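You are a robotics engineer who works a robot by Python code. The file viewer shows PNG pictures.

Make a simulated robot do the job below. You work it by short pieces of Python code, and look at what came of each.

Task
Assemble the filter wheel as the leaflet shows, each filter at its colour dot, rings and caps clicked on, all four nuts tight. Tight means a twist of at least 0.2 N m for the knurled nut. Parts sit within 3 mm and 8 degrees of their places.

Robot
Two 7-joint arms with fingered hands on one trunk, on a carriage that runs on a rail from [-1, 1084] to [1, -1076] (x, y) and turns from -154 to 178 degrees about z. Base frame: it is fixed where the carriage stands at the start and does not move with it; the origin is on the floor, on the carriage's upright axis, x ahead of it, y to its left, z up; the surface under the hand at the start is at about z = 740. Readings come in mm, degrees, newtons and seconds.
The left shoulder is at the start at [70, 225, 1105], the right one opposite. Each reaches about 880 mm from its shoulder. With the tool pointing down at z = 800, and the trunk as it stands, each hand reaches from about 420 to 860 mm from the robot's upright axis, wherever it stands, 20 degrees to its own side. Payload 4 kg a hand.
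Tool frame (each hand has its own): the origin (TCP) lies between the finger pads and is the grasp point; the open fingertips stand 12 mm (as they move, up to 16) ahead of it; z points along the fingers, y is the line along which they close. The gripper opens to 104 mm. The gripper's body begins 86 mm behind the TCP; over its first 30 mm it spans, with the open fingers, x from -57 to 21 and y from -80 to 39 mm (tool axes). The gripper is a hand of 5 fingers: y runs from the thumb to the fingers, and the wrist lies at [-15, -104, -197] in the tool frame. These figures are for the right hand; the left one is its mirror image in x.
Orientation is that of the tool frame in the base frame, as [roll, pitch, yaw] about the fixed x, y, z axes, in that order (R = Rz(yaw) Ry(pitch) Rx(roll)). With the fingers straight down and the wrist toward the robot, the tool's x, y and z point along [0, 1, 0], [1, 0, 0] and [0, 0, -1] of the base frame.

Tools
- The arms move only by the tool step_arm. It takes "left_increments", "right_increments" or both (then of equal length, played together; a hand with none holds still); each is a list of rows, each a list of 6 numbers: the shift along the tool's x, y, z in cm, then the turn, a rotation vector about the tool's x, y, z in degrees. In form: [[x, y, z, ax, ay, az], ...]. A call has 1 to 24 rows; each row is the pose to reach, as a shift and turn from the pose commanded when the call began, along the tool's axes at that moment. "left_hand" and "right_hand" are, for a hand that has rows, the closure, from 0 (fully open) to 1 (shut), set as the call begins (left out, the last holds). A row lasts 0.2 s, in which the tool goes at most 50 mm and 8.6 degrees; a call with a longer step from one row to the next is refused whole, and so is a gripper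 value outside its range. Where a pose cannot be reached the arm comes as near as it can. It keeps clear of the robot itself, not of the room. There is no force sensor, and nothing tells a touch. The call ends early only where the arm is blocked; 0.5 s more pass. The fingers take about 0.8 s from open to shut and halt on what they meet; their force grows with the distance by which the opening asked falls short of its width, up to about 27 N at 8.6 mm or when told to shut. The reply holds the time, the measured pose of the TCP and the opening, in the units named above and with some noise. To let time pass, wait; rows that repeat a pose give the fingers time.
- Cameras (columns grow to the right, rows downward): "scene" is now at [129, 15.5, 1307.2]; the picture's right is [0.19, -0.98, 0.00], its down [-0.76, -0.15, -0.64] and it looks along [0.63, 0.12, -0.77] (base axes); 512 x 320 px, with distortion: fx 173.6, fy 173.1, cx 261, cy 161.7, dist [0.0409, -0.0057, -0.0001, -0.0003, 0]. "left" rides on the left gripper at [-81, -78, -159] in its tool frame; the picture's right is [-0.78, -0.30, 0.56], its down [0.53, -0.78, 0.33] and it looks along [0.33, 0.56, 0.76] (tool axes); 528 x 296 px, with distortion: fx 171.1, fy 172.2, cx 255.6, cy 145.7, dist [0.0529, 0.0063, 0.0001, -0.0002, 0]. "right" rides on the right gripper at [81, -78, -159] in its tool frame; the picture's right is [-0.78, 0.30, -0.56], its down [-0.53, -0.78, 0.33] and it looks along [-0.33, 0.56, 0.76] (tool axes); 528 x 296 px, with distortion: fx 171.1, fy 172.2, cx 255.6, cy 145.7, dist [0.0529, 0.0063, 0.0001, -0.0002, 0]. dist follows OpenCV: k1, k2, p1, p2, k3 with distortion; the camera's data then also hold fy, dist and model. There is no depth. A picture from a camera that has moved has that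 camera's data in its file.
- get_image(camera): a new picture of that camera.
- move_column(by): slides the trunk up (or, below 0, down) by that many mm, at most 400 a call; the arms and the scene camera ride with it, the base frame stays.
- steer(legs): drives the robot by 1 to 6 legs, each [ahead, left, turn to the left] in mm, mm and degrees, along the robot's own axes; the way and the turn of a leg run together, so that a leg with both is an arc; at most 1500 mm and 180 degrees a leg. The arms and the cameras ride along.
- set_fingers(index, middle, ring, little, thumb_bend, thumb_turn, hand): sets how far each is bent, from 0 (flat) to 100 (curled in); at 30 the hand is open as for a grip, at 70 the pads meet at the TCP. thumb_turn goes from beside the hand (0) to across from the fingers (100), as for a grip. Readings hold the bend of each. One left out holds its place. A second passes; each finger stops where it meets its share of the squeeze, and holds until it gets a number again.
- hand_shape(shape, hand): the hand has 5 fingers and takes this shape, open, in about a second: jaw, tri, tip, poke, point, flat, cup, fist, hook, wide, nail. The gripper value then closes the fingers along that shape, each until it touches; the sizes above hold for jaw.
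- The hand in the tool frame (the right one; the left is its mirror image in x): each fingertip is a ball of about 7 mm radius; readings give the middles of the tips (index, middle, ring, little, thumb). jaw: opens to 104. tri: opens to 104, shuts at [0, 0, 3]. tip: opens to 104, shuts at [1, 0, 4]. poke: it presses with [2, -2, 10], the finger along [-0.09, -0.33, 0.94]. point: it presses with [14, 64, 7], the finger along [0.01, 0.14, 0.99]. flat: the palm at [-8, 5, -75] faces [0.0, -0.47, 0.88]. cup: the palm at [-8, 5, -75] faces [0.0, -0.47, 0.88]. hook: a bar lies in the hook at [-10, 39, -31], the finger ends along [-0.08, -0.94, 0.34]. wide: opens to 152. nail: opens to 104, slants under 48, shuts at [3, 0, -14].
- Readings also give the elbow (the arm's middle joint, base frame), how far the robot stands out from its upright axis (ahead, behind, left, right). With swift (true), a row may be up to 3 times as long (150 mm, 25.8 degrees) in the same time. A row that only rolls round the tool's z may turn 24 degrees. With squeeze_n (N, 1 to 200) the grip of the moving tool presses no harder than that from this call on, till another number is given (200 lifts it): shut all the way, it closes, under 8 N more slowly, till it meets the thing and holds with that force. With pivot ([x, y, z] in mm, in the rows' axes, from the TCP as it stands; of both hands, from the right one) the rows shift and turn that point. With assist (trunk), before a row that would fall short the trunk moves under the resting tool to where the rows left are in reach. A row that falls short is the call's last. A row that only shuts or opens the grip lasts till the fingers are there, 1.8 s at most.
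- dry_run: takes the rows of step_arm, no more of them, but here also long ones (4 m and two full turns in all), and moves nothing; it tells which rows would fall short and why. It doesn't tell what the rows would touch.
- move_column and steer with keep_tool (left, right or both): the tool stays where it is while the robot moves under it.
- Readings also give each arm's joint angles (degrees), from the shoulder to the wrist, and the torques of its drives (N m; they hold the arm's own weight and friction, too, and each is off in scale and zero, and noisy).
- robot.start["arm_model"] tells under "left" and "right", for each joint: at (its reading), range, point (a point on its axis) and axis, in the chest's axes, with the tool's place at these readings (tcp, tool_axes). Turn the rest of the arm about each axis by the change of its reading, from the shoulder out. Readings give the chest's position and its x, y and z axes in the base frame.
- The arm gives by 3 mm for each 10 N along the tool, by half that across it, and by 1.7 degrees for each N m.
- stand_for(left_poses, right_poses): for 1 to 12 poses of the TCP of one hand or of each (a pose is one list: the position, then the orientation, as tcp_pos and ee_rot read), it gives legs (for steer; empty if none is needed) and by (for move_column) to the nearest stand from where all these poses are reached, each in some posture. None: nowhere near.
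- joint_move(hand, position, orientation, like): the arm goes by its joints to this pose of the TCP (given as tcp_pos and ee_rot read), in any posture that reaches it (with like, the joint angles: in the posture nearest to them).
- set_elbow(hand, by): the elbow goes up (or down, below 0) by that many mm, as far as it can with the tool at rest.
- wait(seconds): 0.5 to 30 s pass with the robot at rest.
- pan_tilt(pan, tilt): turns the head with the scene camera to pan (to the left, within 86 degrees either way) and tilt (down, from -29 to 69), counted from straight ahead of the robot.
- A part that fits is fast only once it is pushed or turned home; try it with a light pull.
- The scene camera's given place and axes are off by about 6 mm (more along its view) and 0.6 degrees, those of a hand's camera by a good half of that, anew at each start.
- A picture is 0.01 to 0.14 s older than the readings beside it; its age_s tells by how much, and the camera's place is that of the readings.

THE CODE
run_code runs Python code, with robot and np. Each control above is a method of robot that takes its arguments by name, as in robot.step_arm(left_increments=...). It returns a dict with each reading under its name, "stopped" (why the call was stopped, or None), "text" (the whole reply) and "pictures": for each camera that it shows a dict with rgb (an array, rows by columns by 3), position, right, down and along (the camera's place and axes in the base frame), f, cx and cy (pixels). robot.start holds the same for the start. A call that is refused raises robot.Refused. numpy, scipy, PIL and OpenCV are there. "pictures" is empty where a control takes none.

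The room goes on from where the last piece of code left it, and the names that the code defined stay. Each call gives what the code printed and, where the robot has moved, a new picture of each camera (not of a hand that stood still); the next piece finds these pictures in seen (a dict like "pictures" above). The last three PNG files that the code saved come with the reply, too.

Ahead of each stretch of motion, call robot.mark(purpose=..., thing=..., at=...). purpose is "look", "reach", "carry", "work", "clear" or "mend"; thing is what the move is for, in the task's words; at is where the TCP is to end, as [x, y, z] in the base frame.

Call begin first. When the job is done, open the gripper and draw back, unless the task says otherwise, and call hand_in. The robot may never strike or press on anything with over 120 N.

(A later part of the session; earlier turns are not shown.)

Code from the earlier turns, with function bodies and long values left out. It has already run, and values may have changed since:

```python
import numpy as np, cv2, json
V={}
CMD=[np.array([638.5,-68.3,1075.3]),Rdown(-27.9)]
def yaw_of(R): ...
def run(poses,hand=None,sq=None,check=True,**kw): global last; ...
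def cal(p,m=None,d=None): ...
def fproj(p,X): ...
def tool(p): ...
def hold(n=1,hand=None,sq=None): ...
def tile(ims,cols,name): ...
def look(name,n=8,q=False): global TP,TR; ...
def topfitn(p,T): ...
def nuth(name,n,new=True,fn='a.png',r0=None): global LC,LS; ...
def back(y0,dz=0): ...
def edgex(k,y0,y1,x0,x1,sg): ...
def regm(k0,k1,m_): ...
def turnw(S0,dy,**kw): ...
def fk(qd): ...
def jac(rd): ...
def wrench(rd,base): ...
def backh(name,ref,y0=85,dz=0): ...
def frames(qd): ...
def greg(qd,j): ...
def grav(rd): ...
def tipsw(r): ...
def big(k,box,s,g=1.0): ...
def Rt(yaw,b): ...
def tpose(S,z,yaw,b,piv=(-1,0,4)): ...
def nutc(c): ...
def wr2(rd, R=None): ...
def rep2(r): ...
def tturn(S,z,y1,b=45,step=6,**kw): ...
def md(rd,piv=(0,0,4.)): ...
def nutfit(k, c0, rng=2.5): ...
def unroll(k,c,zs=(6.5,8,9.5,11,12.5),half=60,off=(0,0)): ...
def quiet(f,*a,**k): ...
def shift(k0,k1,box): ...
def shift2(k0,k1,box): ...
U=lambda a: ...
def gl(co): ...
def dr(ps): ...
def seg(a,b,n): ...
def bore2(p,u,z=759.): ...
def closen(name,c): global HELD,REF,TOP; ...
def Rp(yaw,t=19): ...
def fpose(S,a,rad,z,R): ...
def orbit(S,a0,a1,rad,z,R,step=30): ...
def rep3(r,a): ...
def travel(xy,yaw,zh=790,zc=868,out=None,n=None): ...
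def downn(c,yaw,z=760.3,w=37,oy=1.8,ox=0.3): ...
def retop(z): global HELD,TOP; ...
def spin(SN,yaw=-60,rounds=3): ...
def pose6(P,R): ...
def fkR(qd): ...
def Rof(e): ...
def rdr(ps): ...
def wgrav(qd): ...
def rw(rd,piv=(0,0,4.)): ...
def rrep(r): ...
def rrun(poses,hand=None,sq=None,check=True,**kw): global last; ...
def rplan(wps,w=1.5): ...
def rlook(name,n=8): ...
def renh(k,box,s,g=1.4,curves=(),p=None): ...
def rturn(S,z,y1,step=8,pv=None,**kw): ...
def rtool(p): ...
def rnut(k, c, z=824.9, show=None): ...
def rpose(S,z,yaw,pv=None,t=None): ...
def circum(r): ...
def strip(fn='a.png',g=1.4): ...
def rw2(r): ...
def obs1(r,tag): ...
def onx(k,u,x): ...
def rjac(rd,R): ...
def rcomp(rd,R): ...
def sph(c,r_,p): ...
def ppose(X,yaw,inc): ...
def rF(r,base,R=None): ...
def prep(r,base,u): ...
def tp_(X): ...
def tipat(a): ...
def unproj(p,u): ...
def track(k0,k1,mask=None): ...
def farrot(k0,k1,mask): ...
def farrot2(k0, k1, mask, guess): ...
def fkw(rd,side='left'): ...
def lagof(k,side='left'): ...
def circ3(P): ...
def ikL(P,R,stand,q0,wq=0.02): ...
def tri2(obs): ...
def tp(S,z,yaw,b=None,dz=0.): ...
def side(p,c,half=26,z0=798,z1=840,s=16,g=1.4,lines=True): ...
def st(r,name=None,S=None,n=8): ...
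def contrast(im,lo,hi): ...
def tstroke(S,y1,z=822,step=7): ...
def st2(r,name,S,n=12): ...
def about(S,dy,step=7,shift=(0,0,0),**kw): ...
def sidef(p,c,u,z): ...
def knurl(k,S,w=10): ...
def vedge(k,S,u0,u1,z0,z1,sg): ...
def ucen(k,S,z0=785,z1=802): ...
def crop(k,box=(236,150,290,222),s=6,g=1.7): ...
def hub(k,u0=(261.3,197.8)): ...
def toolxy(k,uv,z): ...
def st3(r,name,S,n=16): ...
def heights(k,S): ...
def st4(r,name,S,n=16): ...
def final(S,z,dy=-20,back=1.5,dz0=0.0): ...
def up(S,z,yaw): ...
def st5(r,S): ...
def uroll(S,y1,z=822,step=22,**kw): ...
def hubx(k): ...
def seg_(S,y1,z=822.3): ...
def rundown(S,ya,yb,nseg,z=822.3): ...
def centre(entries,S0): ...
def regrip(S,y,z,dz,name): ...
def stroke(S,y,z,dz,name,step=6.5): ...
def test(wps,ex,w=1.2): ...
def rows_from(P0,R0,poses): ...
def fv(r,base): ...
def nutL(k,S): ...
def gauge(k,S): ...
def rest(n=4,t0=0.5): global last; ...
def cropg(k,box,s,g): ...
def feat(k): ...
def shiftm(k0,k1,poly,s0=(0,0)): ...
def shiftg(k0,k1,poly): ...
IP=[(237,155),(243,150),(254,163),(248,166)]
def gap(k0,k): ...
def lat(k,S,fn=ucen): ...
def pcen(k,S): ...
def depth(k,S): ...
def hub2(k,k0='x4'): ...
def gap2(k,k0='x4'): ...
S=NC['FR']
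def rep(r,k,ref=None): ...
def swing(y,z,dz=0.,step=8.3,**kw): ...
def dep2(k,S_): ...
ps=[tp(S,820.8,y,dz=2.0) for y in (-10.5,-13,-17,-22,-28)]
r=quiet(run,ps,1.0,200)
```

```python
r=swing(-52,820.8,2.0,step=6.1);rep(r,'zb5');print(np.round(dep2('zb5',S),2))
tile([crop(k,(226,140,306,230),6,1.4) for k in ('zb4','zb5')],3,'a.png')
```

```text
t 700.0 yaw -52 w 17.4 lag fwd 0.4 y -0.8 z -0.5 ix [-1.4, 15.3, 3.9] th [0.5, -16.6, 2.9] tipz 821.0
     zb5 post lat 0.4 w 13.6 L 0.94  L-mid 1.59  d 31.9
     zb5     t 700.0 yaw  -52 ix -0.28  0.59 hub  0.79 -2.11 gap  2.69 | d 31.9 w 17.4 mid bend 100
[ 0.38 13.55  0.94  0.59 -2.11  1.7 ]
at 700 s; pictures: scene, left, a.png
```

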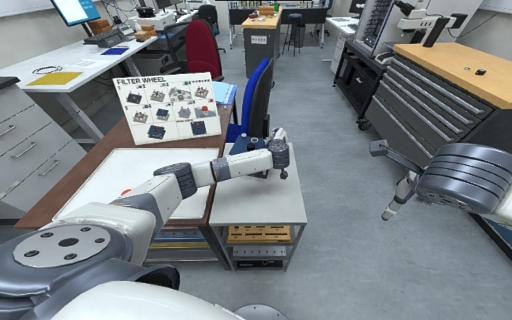

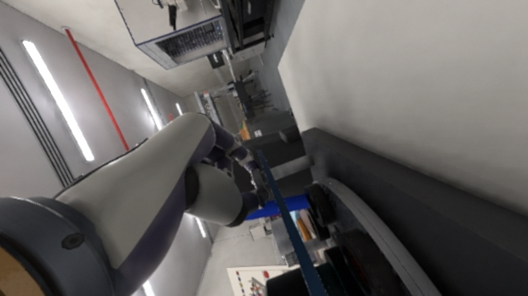

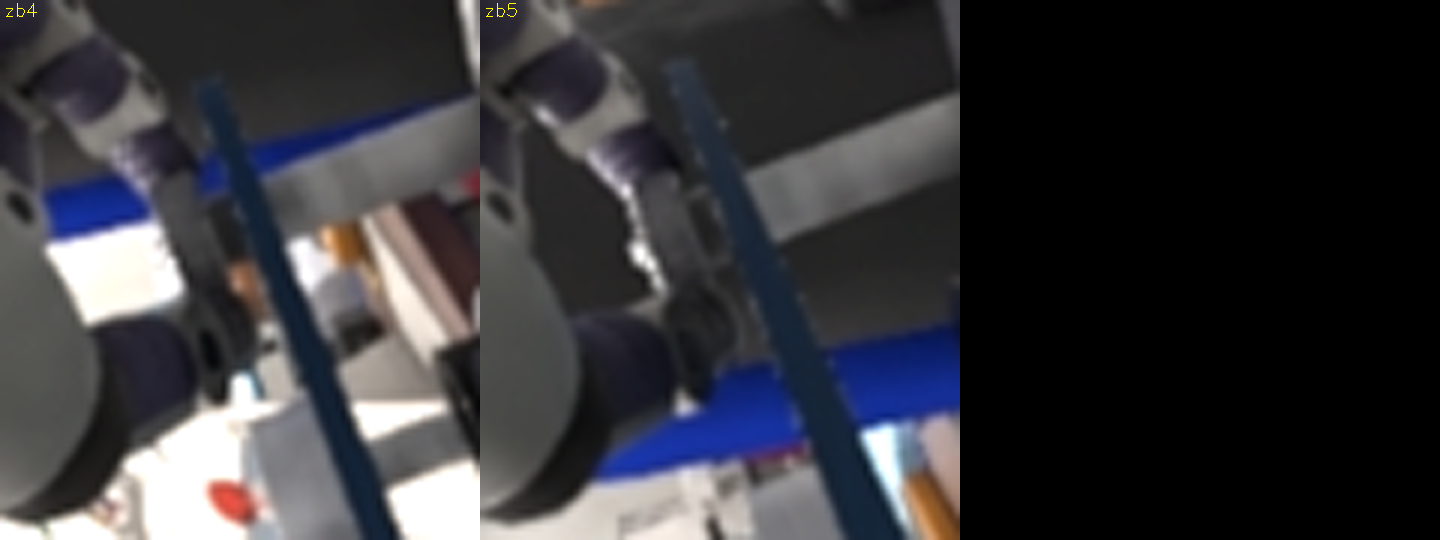

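```python
def Sof(k):
    c=V[k]['cmd'];return (c[0]+c[1]@np.array([-0.2,0,4.5]))[:2]
look('zb5b',48,q=True)
tile([side(cal(V[k]),Sof(k),20,800,834,11,g) for k,g in (('zb2',1.8),('zb4',1.8),('zb5b',2.2),('u7',1.8),('x8',1.8),('t19',1.8))],3,'a.png')
```

```text
at 700 s; pictures: a.png
```

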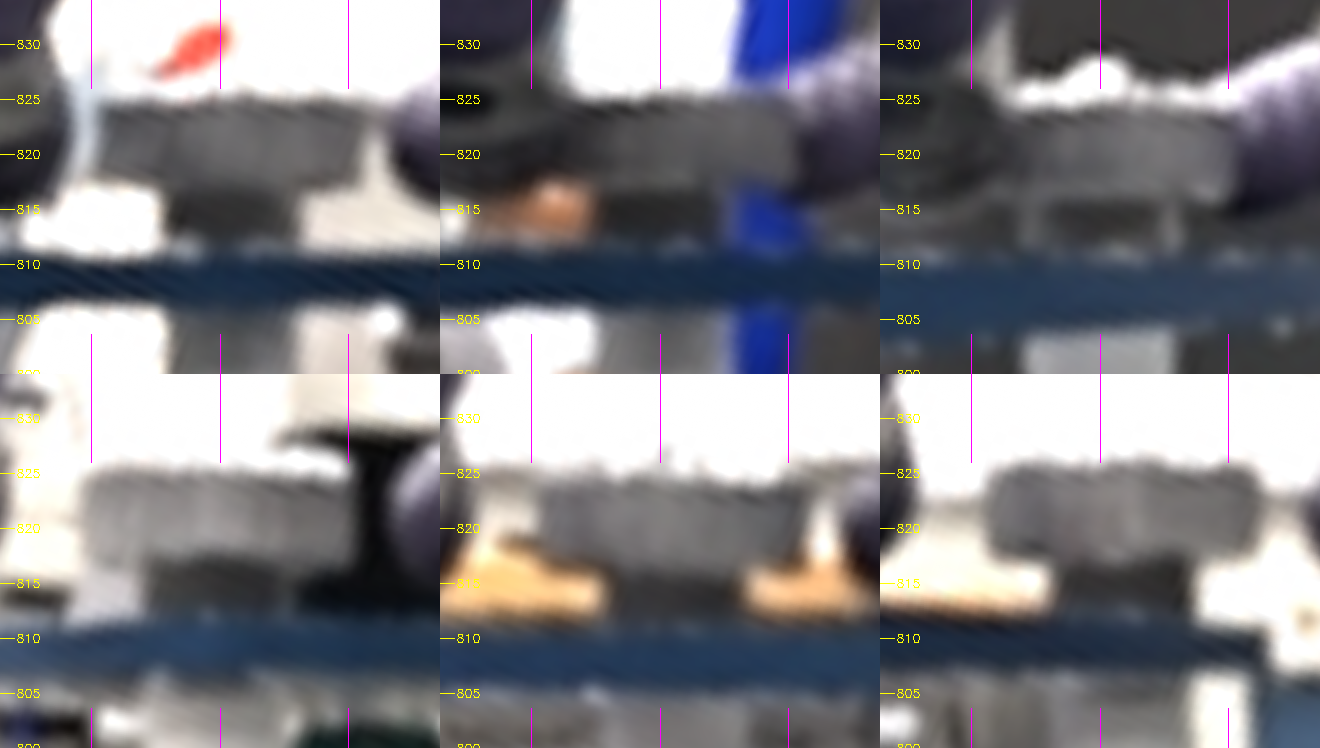

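```python
for k in ('z1','za4','zb2','zb3','zb4','zb5b','u4','u7','x1','x4o','x6o','x8','t9','t10','t19'):
    try:heights(k,Sof(k))
    except Exception as e:print(k,e)
tile([side(cal(V[k]),Sof(k),16,806,820,20,g) for k,g in (('z1',1.8),('za4',1.8),('zb2',1.8),('zb4',1.8),('x1',1.8),('x6o',1.8),('x8',1.8),('u4',1.8),('t2',1.8),('t19',1.8))],2,'a.png')
```

```text
z1 camz 813.5 c 2.7 w 12.6 top 824.85 hb 816.40 hbR 816.26 ctL 811.15 ctR 810.85 cb 805.34 cbR 805.45 | top-ctR 14.00 hbR-ctR 5.41 hb-ctR 5.55 top-cbR 19.40
za4 camz 810.8 c 1.3 w 13.5 top 825.40 hb 816.77 hbR 816.67 ctL 810.93 ctR 810.90 cb 805.60 cbR 805.79 | top-ctR 14.50 hbR-ctR 5.77 hb-ctR 5.87 top-cbR 19.61
zb2 camz 811.1 c 0.9 w 13.2 top 825.30 hb 817.02 hbR 816.47 ctL 810.97 ctR 811.05 cb 805.82 cbR 806.09 | top-ctR 14.25 hbR-ctR 5.43 hb-ctR 5.97 top-cbR 19.21
zb3 camz 810.8 c 0.0 w 13.2 top 824.70 hb 815.86 hbR 815.81 ctL 810.03 ctR 810.17 cb 804.83 cbR 805.08 | top-ctR 14.53 hbR-ctR 5.65 hb-ctR 5.69 top-cbR 19.62
zb4 camz 811.3 c -0.5 w 11.9 top 825.51 hb 816.70 hbR 815.99 ctL 811.58 ctR 810.91 cb 805.74 cbR 806.13 | top-ctR 14.59 hbR-ctR 5.08 hb-ctR 5.78 top-cbR 19.38
zb5b camz 810.5 c 0.2 w 10.5 top 824.72 hb 815.91 hbR 817.67 ctL 809.67 ctR 809.35 cb 804.39 cbR 805.30 | top-ctR 15.37 hbR-ctR 8.32 hb-ctR 6.56 top-cbR 19.42
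u4 camz 804.5 c -0.0 w 13.1 top 825.18 hb 816.63 hbR 815.88 ctL 811.52 ctR 811.14 cb 804.76 cbR 805.63 | top-ctR 14.04 hbR-ctR 4.74 hb-ctR 5.49 top-cbR 19.55
u7 camz 804.2 c -1.0 w 12.2 top 825.54 hb 817.62 hbR 819.77 ctL 811.60 ctR 810.27 cb 804.81 cbR 806.86 | top-ctR 15.27 hbR-ctR 9.50 hb-ctR 7.35 top-cbR 18.67
x1 camz 811.6 c -0.3 w 13.3 top 824.30 hb 815.64 hbR 815.46 ctL 813.11 ctR 809.55 cb 804.30 cbR 804.14 | top-ctR 14.75 hbR-ctR 5.91 hb-ctR 6.09 top-cbR 20.16
x4o camz 809.6 c 0.2 w 13.4 top 824.17 hb 815.33 hbR 815.30 ctL 811.38 ctR 811.71 cb 804.29 cbR 804.32 | top-ctR 12.46 hbR-ctR 3.59 hb-ctR 3.62 top-cbR 19.85
x6o camz 810.7 c 0.8 w 13.4 top 824.75 hb 815.87 hbR 816.12 ctL 813.05 ctR 813.15 cb 804.68 cbR 804.32 | top-ctR 11.60 hbR-ctR 2.97 hb-ctR 2.72 top-cbR 20.43
x8 camz 809.6 c 1.3 w 13.4 top 824.73 hb 816.14 hbR 815.87 ctL 812.53 ctR 812.70 cb 804.98 cbR 805.43 | top-ctR 12.03 hbR-ctR 3.17 hb-ctR 3.44 top-cbR 19.30
t9 camz 807.2 c -0.5 w 13.2 top 826.48 hb 817.50 hbR 817.39 ctL 811.86 ctR 811.41 cb 806.83 cbR 806.90 | top-ctR 15.07 hbR-ctR 5.98 hb-ctR 6.09 top-cbR 19.58
t10 camz 806.2 c 0.6 w 13.1 top 826.32 hb 817.39 hbR 818.93 ctL 810.97 ctR 811.26 cb 806.70 cbR 806.89 | top-ctR 15.07 hbR-ctR 7.67 hb-ctR 6.13 top-cbR 19.43
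t19 camz 805.4 c 2.0 w 13.7 top 826.18 hb 816.98 hbR 816.68 ctL 812.59 ctR 811.35 cb 807.03 cbR 806.75 | top-ctR 14.83 hbR-ctR 5.34 hb-ctR 5.63 top-cbR 19.43
at 700 s; pictures: a.png
```

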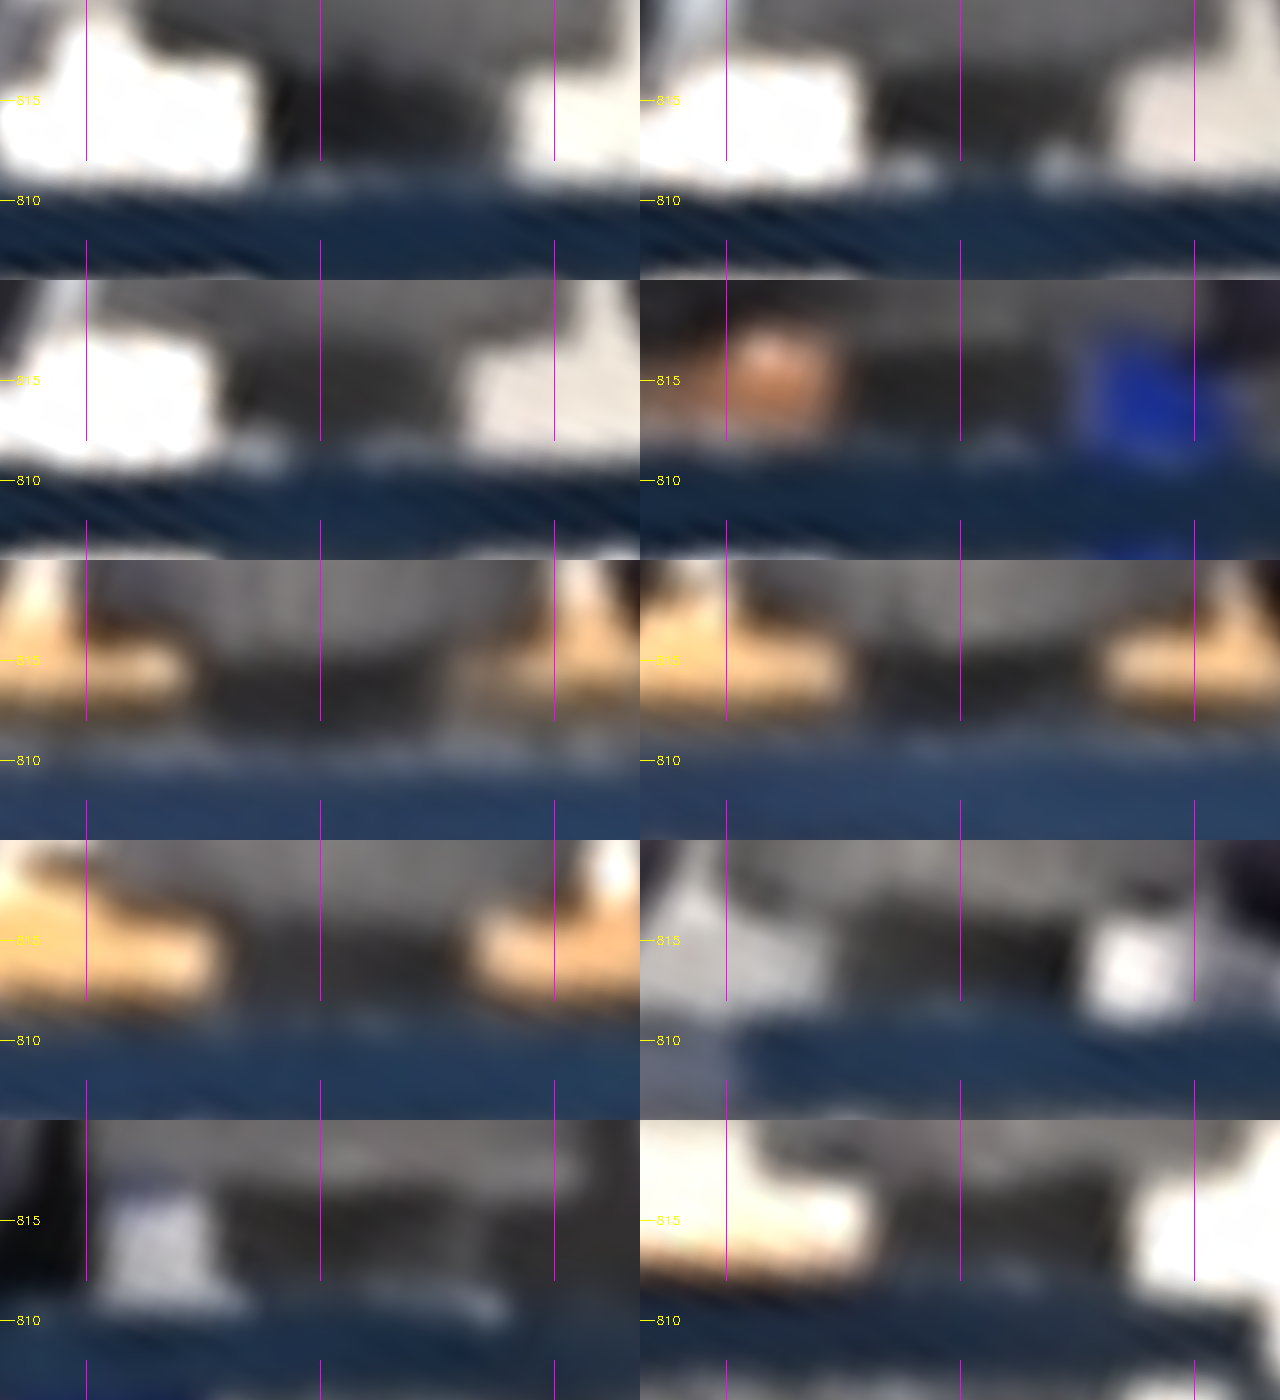

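```python
ps=[tp(S,820.8,y,dz=2.0) for y in np.arange(-44,30,6)]
d=robot.dry_run(left_increments=rows_from(CMD[0],CMD[1],ps));print(np.arange(-44,30,6),d['text'][:600])
print(V['zb3']['read']['left_joint angles'],V['zb5']['read']['left_joint angles'])
print([j['range'] for j in robot.start['arm_model']['left']['joints']] if 'joints' in robot.start['arm_model']['left'] else robot.start['arm_model']['left'])
```

```text
[-44 -38 -32 -26 -20 -14  -8  -2   4  10  16  22  28] left hand would fall short: row 9, 10, 11, 12, 13 (row 9: the arm is stretched; short by 1.0 mm and 4.0 degrees; no clear posture reaches the last pose from here; with assist the robot looks for a place from which the rows are in reach)
left fingertips at the last pose, as now bent (base frame): [[771.0, -161.0, 821.0], [781.0, -216.0, 855.0], [778.0, -217.0, 873.0], [777.0, -217.0, 886.0], [743.0, -177.0, 822.0]]
[58.9, 6.2, -55.7, 44.0, -22.6, -96.1, 21.3] [46.7, 33.6, -60.3, 88.6, -14.6, -72.8, 7.8]
{'at': [62.46, 44.65, -15.36, 106.81, 53.17, -114.95, 25.03], 'range': [[-66.0, 170.0], [-23.0, 147.0], [-147.0, 147.0], [2.0, 144.0], [-164.0, 164.0], [-115.0, 115.0], [-172.0, 172.0]], 'point': [[70.0, 155.0, 0.0], [70.0, 225.0, 0.0], [134.3, 296.7, -33.6], [296.7, 460.2, -96.5], [353.5, 433.3, -13.2], [441.0, 349.8, 167.7], [474.1, 349.8, 123.8]], 'axis': [[0.0, -1.0, 0.0], [0.4624, 0.0, 0.8867], [-0.6308, -0.7028, 0.329], [0.4784, -0.686, -0.5482], [-0.4024, 0.3836, -0.8312], [-0.338, -0.9061, -0.2546], [-0.6017, 0.0, 0.7987]], 'slides': [False, False, False, False, False, False, False], 'tcp': [545.4, 334.8, -29.6], 'tool_axes': [[0.0001, 1.0, 0.0], [1.0, -0.0001, -0.0001], [-0.0001, 0.0, -1.0]]}
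at 700 s; pictures: scene
```

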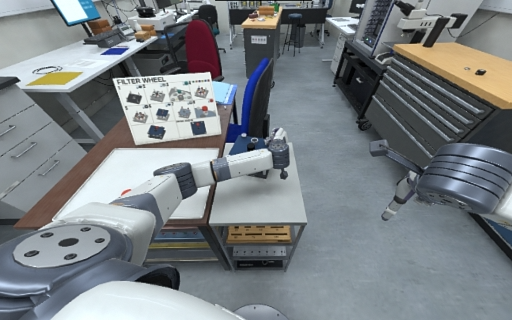

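```python
def back_(y,z,dz,op=0.70):
    y0=yaw_of(CMD[1]);n=max(1,int(np.ceil(abs(y-y0)/8.4-1e-6)))
    return quiet(run,[(CMD[0].copy(),CMD[1].copy())]+[tp(S,z,a,dz=dz) for a in np.linspace(y0,y,n+1)[1:]],op,200,check=False)
def fwd_(y1,z,dz):
    y0=yaw_of(CMD[1]);ys=[y0,y0,y0-2,y0-6];n=max(1,int(np.ceil((ys[-1]-y1)/7-1e-6)));ys+=list(np.linspace(ys[-1],y1,n+1)[1:])
    return quiet(run,[tp(S,z,y,dz=dz) for y in ys],1.0,200,check=False)
r=back_(-10,820.8,2.0);rep(r,'zb6');q=dep2('zb6',S);print(np.round(q,2))
if abs(q[2]-0.5)<0.7:
    r=fwd_(-30,820.8,2.0);rep(r,'zb7');print(np.round(dep2('zb7',S),2))
    tile([crop(k,(226,140,306,230),6,1.4) for k in ('zb4','zb7')],3,'a.png')
```

```text
t 702.3 yaw -10 w 33.4 lag fwd 1.7 y -0.5 z -1.2 ix [0.6, 22.0, 4.8] th [-0.3, -24.1, 3.4] tipz 820.5
     zb6 post lat 0.1 w 12.6 L 0.98  L-mid 2.03  d 46.1
[ 0.05 12.6   0.98  7.09 -4.63 -0.25]
t 704.7 yaw -30 w 18.0 lag fwd -2.4 y -0.0 z -0.9 ix [-0.1, 14.3, 2.8] th [-0.2, -15.8, 2.0] tipz 821.2
     zb7 post lat 0.3 w 13.1 L -1.09  L-mid -0.34  d 30.1
     zb7     t 704.7 yaw  -30 ix  0.33 -0.08 hub  0.47 -0.24 gap  0.16 | d 30.1 w 18.0 mid bend 100
[ 0.33 13.05 -1.09 -0.08 -0.24 -0.93]
at 705 s; pictures: scene, left, a.png
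```

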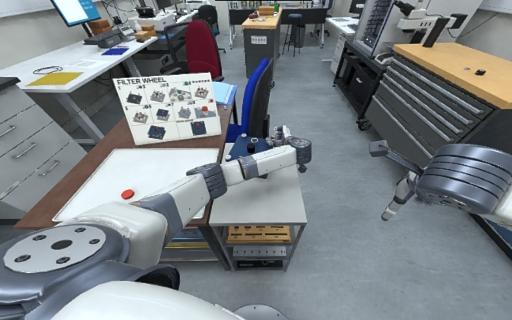

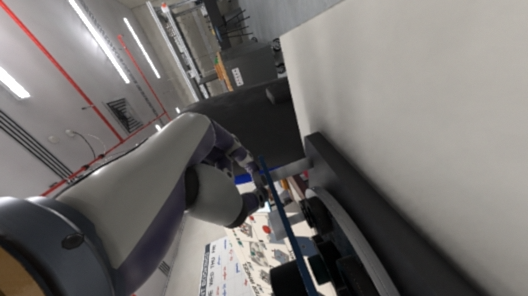

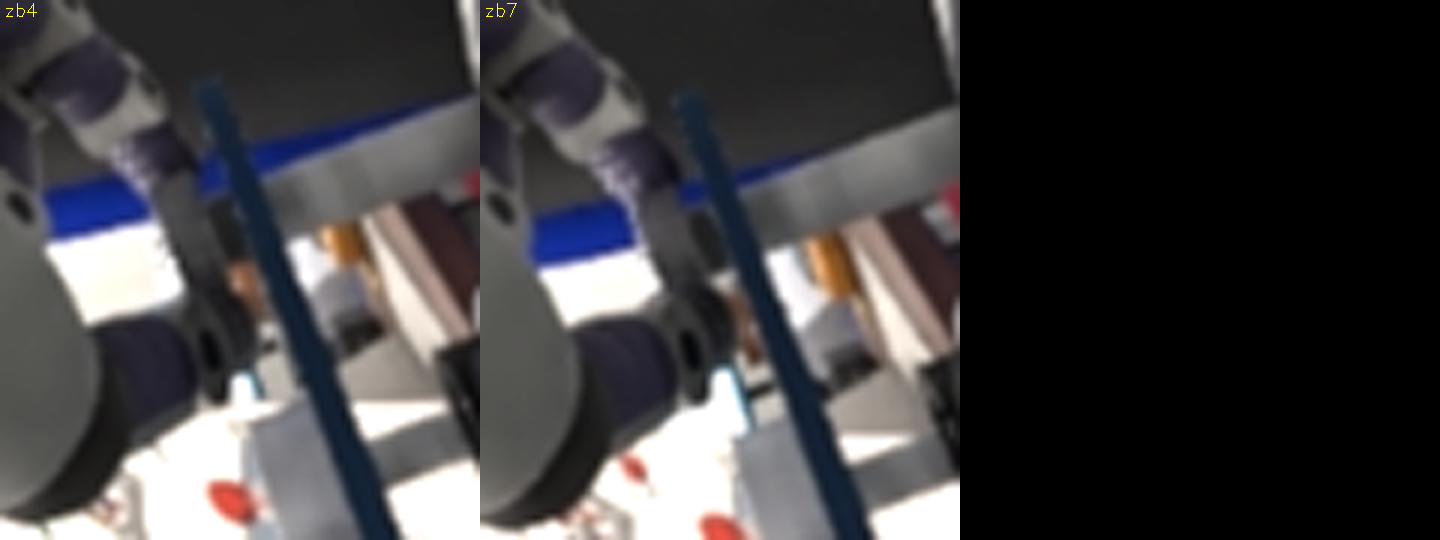

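```python
def go_(y1,z,dz,step=6.5):
    y0=yaw_of(CMD[1]);ys=[y0-0.5,y0-3,y0-7];n=max(1,int(np.ceil((ys[-1]-y1)/step-1e-6)));ys+=list(np.linspace(ys[-1],y1,n+1)[1:])
    return quiet(run,[tp(S,z,y,dz=dz) for y in ys],1.0,200,check=False)
r=back_(-10,820.8,2.0)
r=quiet(hold,1,0.9,9);rep(r,'zb8');q=dep2('zb8',S);print(np.round(q,2))
if abs(q[2]-0.4)<0.7:
    r=go_(-30,820.8,2.0);rep(r,'zb9');print(np.round(dep2('zb9',S),2))
    tile([crop(k,(226,140,306,230),6,1.4) for k in ('zb4','zb9')],3,'a.png')
```

```text
t 707.7 yaw -10 w 24.0 lag fwd 2.1 y 0.2 z -0.4 ix [-1.5, 16.4, 2.5] th [-0.4, -18.2, 2.5] tipz 820.9
     zb8 post lat 0.6 w 12.7 L 1.09  L-mid 1.99  d 34.6
     zb8     t 707.7 yaw  -10 ix -0.04  2.26 hub  0.32 -2.22 gap  4.48 | d 34.6 w 24.0 mid bend 97
[ 0.58 12.65  1.09  2.26 -2.22  1.07]
t 709.2 yaw -30 w 18.6 lag fwd 1.8 y -0.6 z -0.0 ix [-1.5, 16.4, 2.5] th [-0.9, -16.5, 2.1] tipz 821.2
     zb9 post lat -0.0 w 13.1 L 1.27  L-mid 1.32  d 32.9
     zb9     t 709.2 yaw  -30 ix  0.04  1.10 hub  0.32 -0.31 gap  1.41 | d 32.9 w 18.6 mid bend 100
[-0.05 13.1   1.27  1.1  -0.31  0.87]
at 709 s; pictures: scene, left, a.png
```

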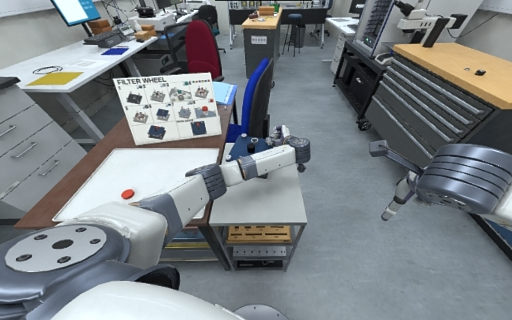

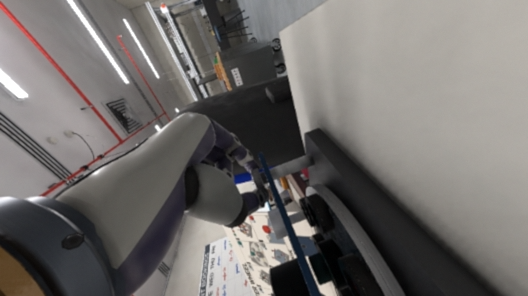

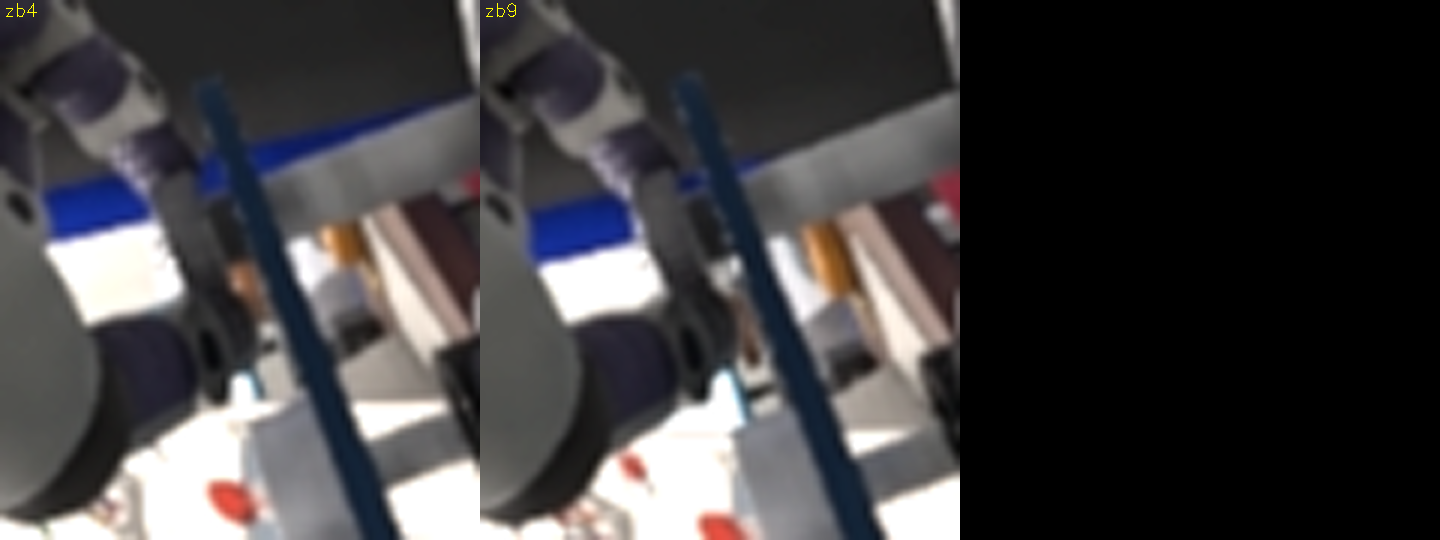

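```python
r=swing(-52,820.8,2.0,step=7.4);rep(r,'zc1');print(np.round(dep2('zc1',S),2))
tile([crop(k,(226,140,306,230),6,1.9) for k in ('zb5','zc1')],3,'a.png')
```

```text
t 710.3 yaw -52 w 18.7 lag fwd 1.9 y -0.7 z -0.0 ix [-1.5, 16.4, 2.5] th [-1.3, -16.3, 2.3] tipz 821.0
     zc1 post lat 0.2 w 13.4 L 1.42  L-mid 1.37  d 32.7
     zc1     t 710.3 yaw  -52 ix -0.17  1.41 hub  1.54 -3.71 gap  5.12 | d 32.7 w 18.7 mid bend 100
[ 0.23 13.35  1.42  1.41 -3.71  2.57]
at 710 s; pictures: scene, left, a.png
```

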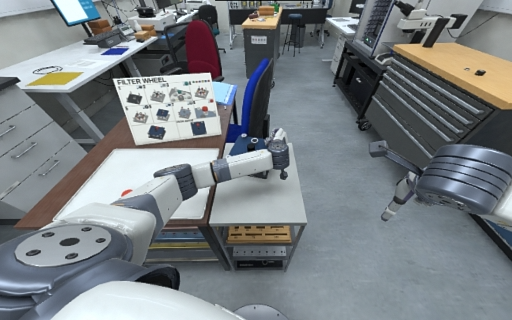

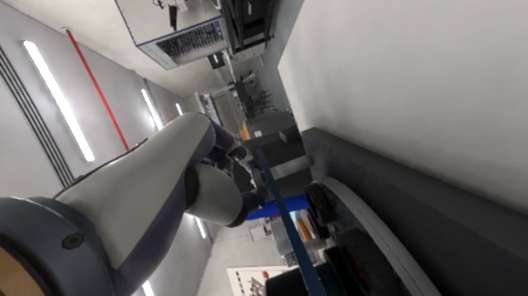

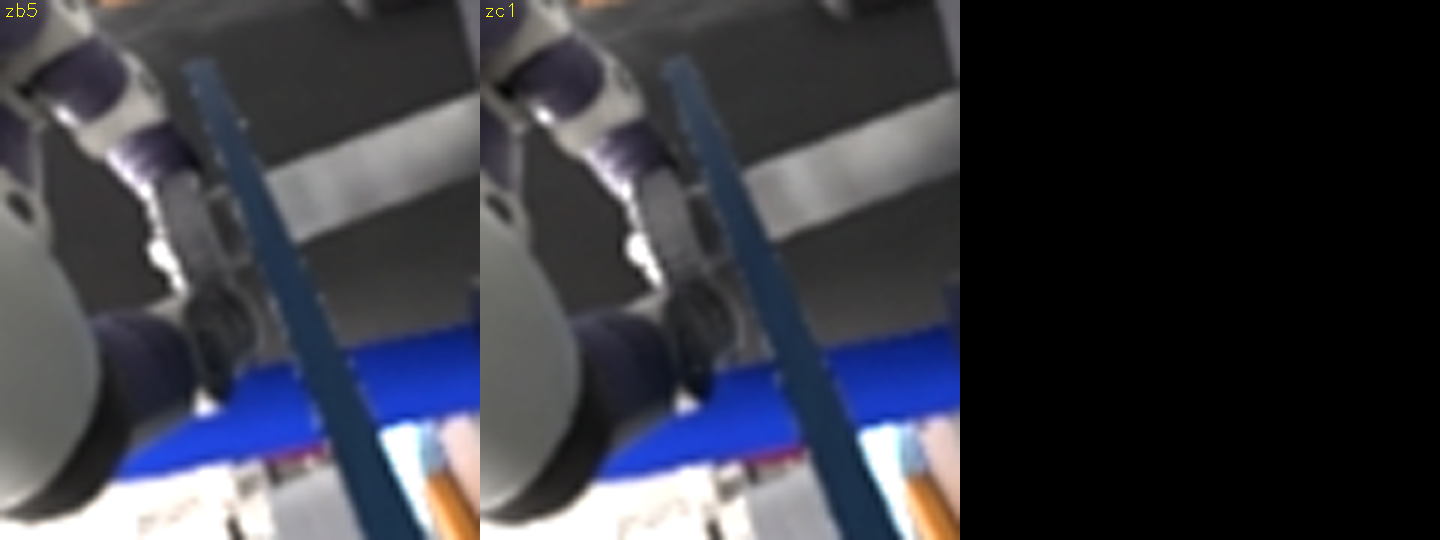

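```python
sn=[0]
def nm():sn[0]+=1;return 'a%d'%sn[0]
def cyc(ya,ym,yb,z,dz,Lok=(-0.3,1.35)):
    r=back_(ya,z,dz);r=quiet(hold,1,0.9,9);k0=nm();rep(r,k0);q=dep2(k0,S);lag0=lagf(k0)
    if not Lok[0]<q[2]<Lok[1]:print('not centred');return False
    r=go_(ym,z,dz);k1=nm();rep(r,k1);ft=np.array(r['left_fingertips']);w1=r['left_gripper_width']
    if abs(lagf(k1)-lag0)>2.2 or ft[4,0]<-2.0:print('load');return False
    r=swing(yb,z,dz,step=7.4);k2=nm();rep(r,k2);ft=np.array(r['left_fingertips'])
    if abs(lagf(k2)-lag0)>2.4 or ft[4,0]<-2.0 or abs(r['left_gripper_width']-w1)>0.35:print('load');return False
    return True
def lagf(k):
    c=V[k]['cmd'];T,_=tool(V[k]);return ((np.array(V[k]['read']['left_tcp_pos'])+T)/2-c[0])@U(yaw_of(c[1])+90)
ok=cyc(-10,-30,-52,820.8,2.0)
tile([crop('a%d'%i,(226,140,306,230),6,1.6) for i in range(max(1,sn[0]-2),sn[0]+1)],3,'a.png')
```

```text
t 713.6 yaw -10 w 23.0 lag fwd 1.0 y -0.5 z -0.5 ix [-0.9, 15.9, 4.7] th [-0.4, -19.3, 2.8] tipz 820.6
     a1 post lat -1.5 w 12.7 L 0.17  L-mid 1.87  d 35.2
     a1      t 713.6 yaw  -10 ix -0.24  1.56 hub  0.44 -3.50 gap  5.06 | d 35.2 w 23.0 mid bend 94
t 715.2 yaw -30 w 18.0 lag fwd 0.8 y 0.0 z -0.8 ix [-1.8, 15.4, 4.2] th [-0.2, -16.7, 1.6] tipz 820.4
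     a2 post lat 0.7 w 13.3 L 0.66  L-mid 1.31  d 32.1
     a2      t 715.2 yaw  -30 ix -0.32  0.10 hub  0.63 -1.01 gap  1.12 | d 32.1 w 18.0 mid bend 100
t 716.1 yaw -52 w 17.9 lag fwd 0.9 y 0.8 z -0.6 ix [-1.8, 15.4, 4.2] th [-0.2, -16.7, 1.6] tipz 820.6
     a3 post lat 2.0 w 13.6 L 0.73  L-mid 1.38  d 32.1
     a3      t 716.1 yaw  -52 ix -0.42  0.25 hub  1.10 -1.38 gap  1.63 | d 32.1 w 17.9 mid bend 100
at 716 s; pictures: scene, a.png
```

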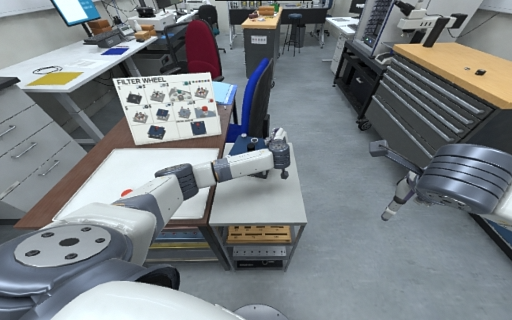

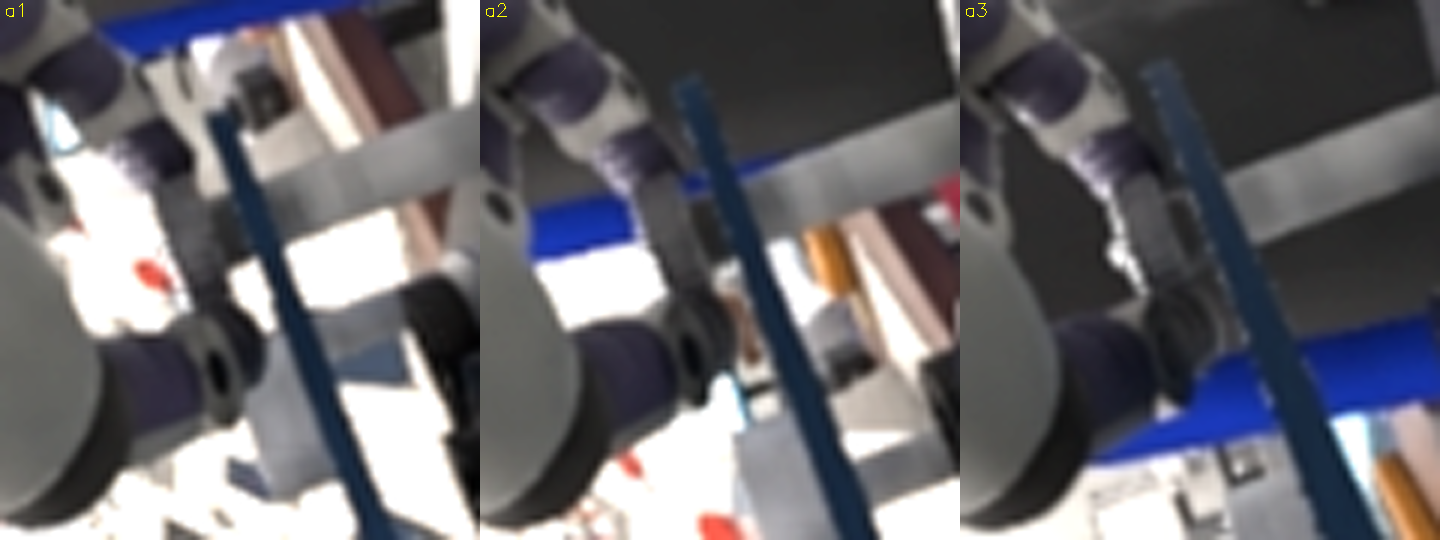

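```python
for k in ('z1','z2','z3','z8','za4','za5','zb2','zb3','zb6','zb8','a1','zb1','zb4','zb7','zb9','a2','zb5','zc1','a3'):
    S_=S;c,w=pcen(k,S_)
    top=vedge(k,S_,c-5,c+5,822.5,828,1);hb=vedge(k,S_,c-4,c+4,814,819,1);cb=vedge(k,S_,c-4.5,c+4.5,802.5,808,-1)
    print('%-4s yaw %.0f camz %.1f top %.2f hb %.2f cb %.2f | top-cb %.2f hb-cb %.2f'%(k,yaw_of(V[k]['cmd'][1]),cal(V[k])['position'][2],top[0],hb[0],cb[0],top[0]-cb[0],hb[0]-cb[0]))
```

```text
z1   yaw -11 camz 813.5 top 825.28 hb 816.50 cb 805.00 | top-cb 20.27 hb-cb 11.49
z2   yaw -11 camz 811.4 top 824.49 hb 815.77 cb 804.28 | top-cb 20.22 hb-cb 11.49
z3   yaw -11 camz 812.3 top 825.74 hb 817.20 cb 805.79 | top-cb 19.96 hb-cb 11.42
z8   yaw -11 camz 811.5 top 824.19 hb 816.13 cb 803.93 | top-cb 20.26 hb-cb 12.20
za4  yaw -10 camz 810.8 top 825.35 hb 816.73 cb 805.61 | top-cb 19.75 hb-cb 11.13
za5  yaw -10 camz 810.1 top 825.17 hb 816.17 cb 805.31 | top-cb 19.86 hb-cb 10.86
zb2  yaw -10 camz 811.1 top 825.42 hb 817.06 cb 805.79 | top-cb 19.64 hb-cb 11.28
zb3  yaw -10 camz 810.8 top 824.67 hb 815.79 cb 804.69 | top-cb 19.98 hb-cb 11.10
zb6  yaw -10 camz 810.7 top 824.26 hb 815.38 cb 804.76 | top-cb 19.50 hb-cb 10.62
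zb8  yaw -10 camz 810.4 top 824.83 hb 816.01 cb 805.39 | top-cb 19.43 hb-cb 10.62
a1   yaw -10 camz 810.3 top 824.69 hb 815.77 cb 805.13 | top-cb 19.55 hb-cb 10.64
zb1  yaw -30 camz 810.0 top 825.49 hb 816.26 cb 805.54 | top-cb 19.95 hb-cb 10.72
zb4  yaw -28 camz 811.3 top 825.60 hb 816.76 cb 805.75 | top-cb 19.86 hb-cb 11.01
zb7  yaw -30 camz 811.0 top 824.89 hb 815.97 cb 805.34 | top-cb 19.55 hb-cb 10.64
zb9  yaw -30 camz 811.0 top 824.77 hb 815.85 cb 805.00 | top-cb 19.77 hb-cb 10.85
a2   yaw -30 camz 810.1 top 824.09 hb 815.09 cb 804.37 | top-cb 19.72 hb-cb 10.72
zb5  yaw -52 camz 810.5 top 824.76 hb 815.91 cb 803.83 | top-cb 20.93 hb-cb 12.08
zc1  yaw -52 camz 811.0 top 825.06 hb 816.39 cb 804.56 | top-cb 20.50 hb-cb 11.83
a3   yaw -52 camz 810.6 top 824.38 hb 815.72 cb 804.01 | top-cb 20.37 hb-cb 11.71
at 716 s; pictures: none, as the robot has not moved
```

```python
ok=cyc(-10,-30,-52,820.8,2.0)
tile([crop('a%d'%i,(226,140,306,230),6,1.6) for i in range(max(1,sn[0]-2),sn[0]+1)],3,'a.png')
```

```text
t 719.5 yaw -10 w 19.9 lag fwd 0.7 y -0.6 z -1.3 ix [0.3, 16.1, 4.7] th [-0.1, -19.8, 2.9] tipz 820.5
     a4 post lat -0.4 w 12.7 L 0.33  L-mid 2.18  d 35.9
     a4      t 719.5 yaw  -10 ix  0.34  0.37 hub  0.43 -2.93 gap  3.30 | d 35.9 w 19.9 mid bend 96
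t 720.9 yaw -30 w 15.3 lag fwd -1.8 y -0.9 z -0.6 ix [-1.8, 15.2, 3.9] th [-1.1, -16.7, 3.0] tipz 820.0
     a5 post lat 1.0 w 13.3 L 0.27  L-mid 1.02  d 31.9
     a5      t 720.9 yaw  -30 ix -0.41 -0.19 hub  0.25 -0.14 gap -0.05 | d 31.9 w 15.3 mid bend 100
load
at 721 s; pictures: scene, left, a.png
```

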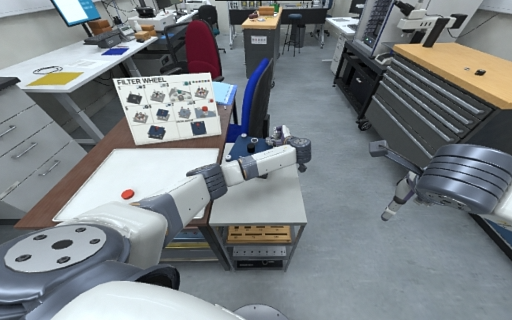

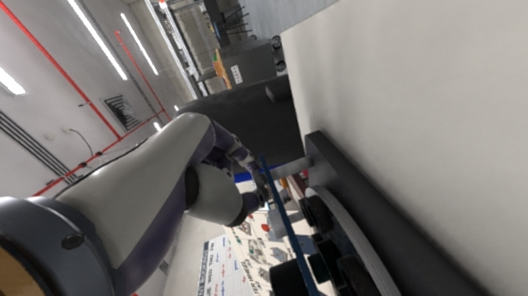

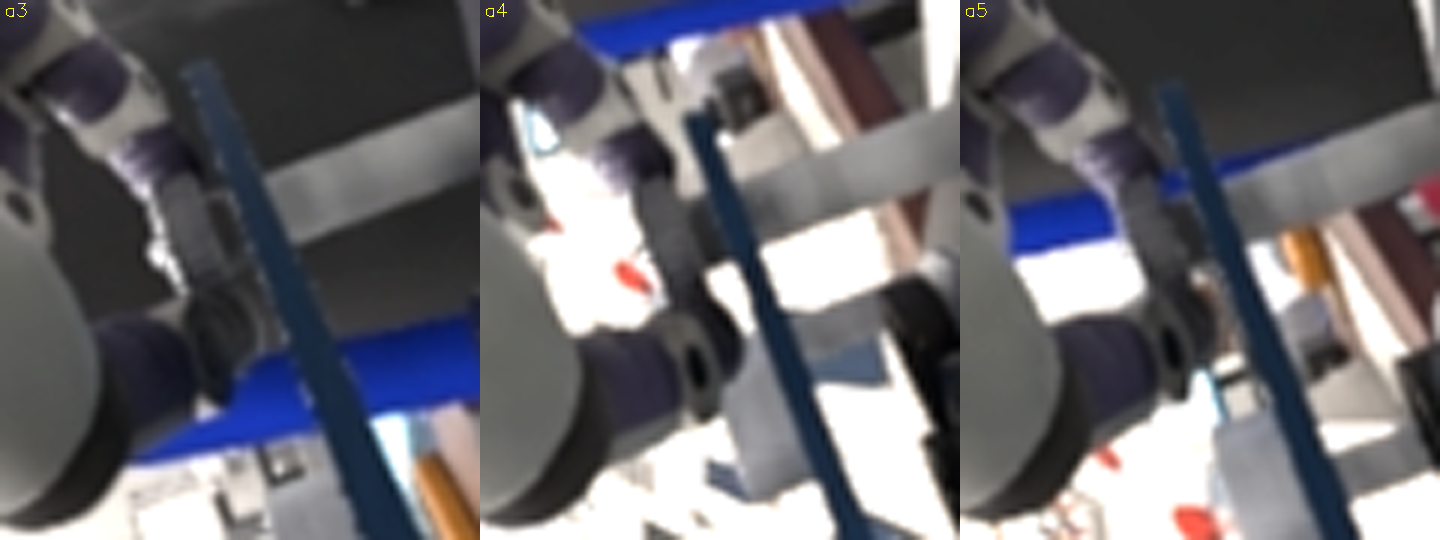

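```python
r=swing(-44,820.8,2.0,step=7);k=nm();rep(r,k)
tile([crop('a%d'%i,(226,140,306,230),6,1.6) for i in range(max(1,sn[0]-1),sn[0]+1)],3,'a.png')
```

```text
t 721.7 yaw -44 w 15.2 lag fwd -1.4 y -0.3 z -0.2 ix [-1.8, 15.2, 3.9] th [-0.7, -16.7, 2.4] tipz 820.6
     a6 post lat 0.9 w 13.5 L -0.00  L-mid 0.75  d 31.9
     a6      t 721.7 yaw  -44 ix -0.30 -0.24 hub  0.15  0.17 gap -0.41 | d 31.9 w 15.2 mid bend 100
at 722 s; pictures: scene, left, a.png
```

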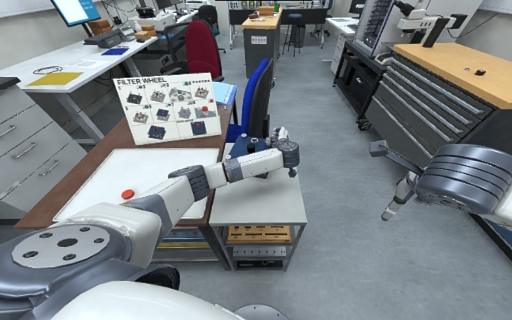

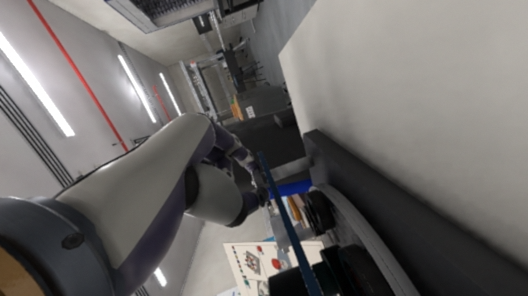

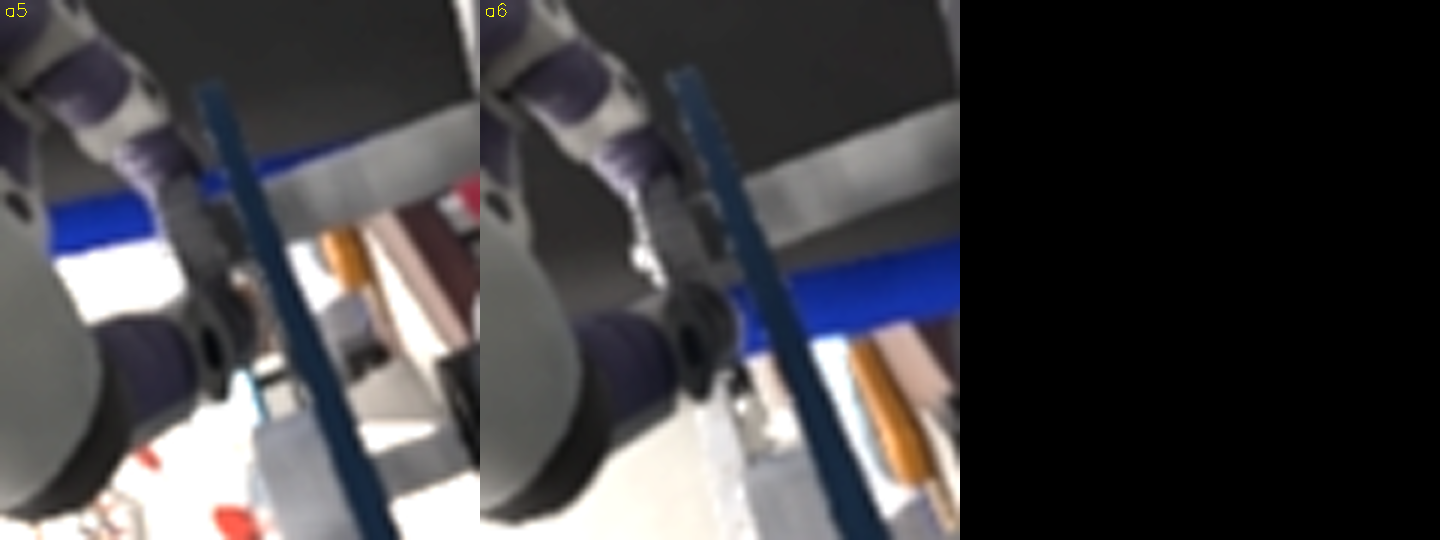

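```python
ok=cyc(-10,-30,-52,820.8,1.7)
tile([crop('a%d'%i,(226,140,306,230),6,1.6) for i in range(max(1,sn[0]-2),sn[0]+1)],3,'a.png')
```

```text
t 725.3 yaw -10 w 17.2 lag fwd 1.1 y -0.1 z -0.3 ix [-0.2, 17.0, 4.3] th [0.1, -18.7, 4.0] tipz 821.1
     a7 post lat 0.5 w 12.7 L 1.26  L-mid 2.11  d 35.7
     a7      t 725.3 yaw  -10 ix  0.26  1.27 hub  0.31 -1.40 gap  2.66 | d 35.7 w 17.2 mid bend 97
t 727.7 yaw -30 w 14.2 lag fwd 1.7 y -1.3 z 0.1 ix [-0.7, 15.6, 4.1] th [-0.1, -15.9, 2.6] tipz 821.5
     a8 post lat 0.2 w 13.1 L 1.60  L-mid 1.75  d 31.5
     a8      t 727.7 yaw  -30 ix  0.13  0.72 hub  0.22  0.77 gap -0.05 | d 31.5 w 14.2 mid bend 100
t 728.7 yaw -52 w 14.1 lag fwd 1.2 y -1.4 z -0.4 ix [-0.7, 15.6, 4.1] th [-0.1, -15.9, 2.6] tipz 821.1
     a9 post lat 0.6 w 13.5 L 1.72  L-mid 1.87  d 31.5
     a9      t 728.7 yaw  -52 ix  0.38  0.89 hub  1.30 -2.43 gap  3.32 | d 31.5 w 14.1 mid bend 100
at 729 s; pictures: scene, left, a.png
```

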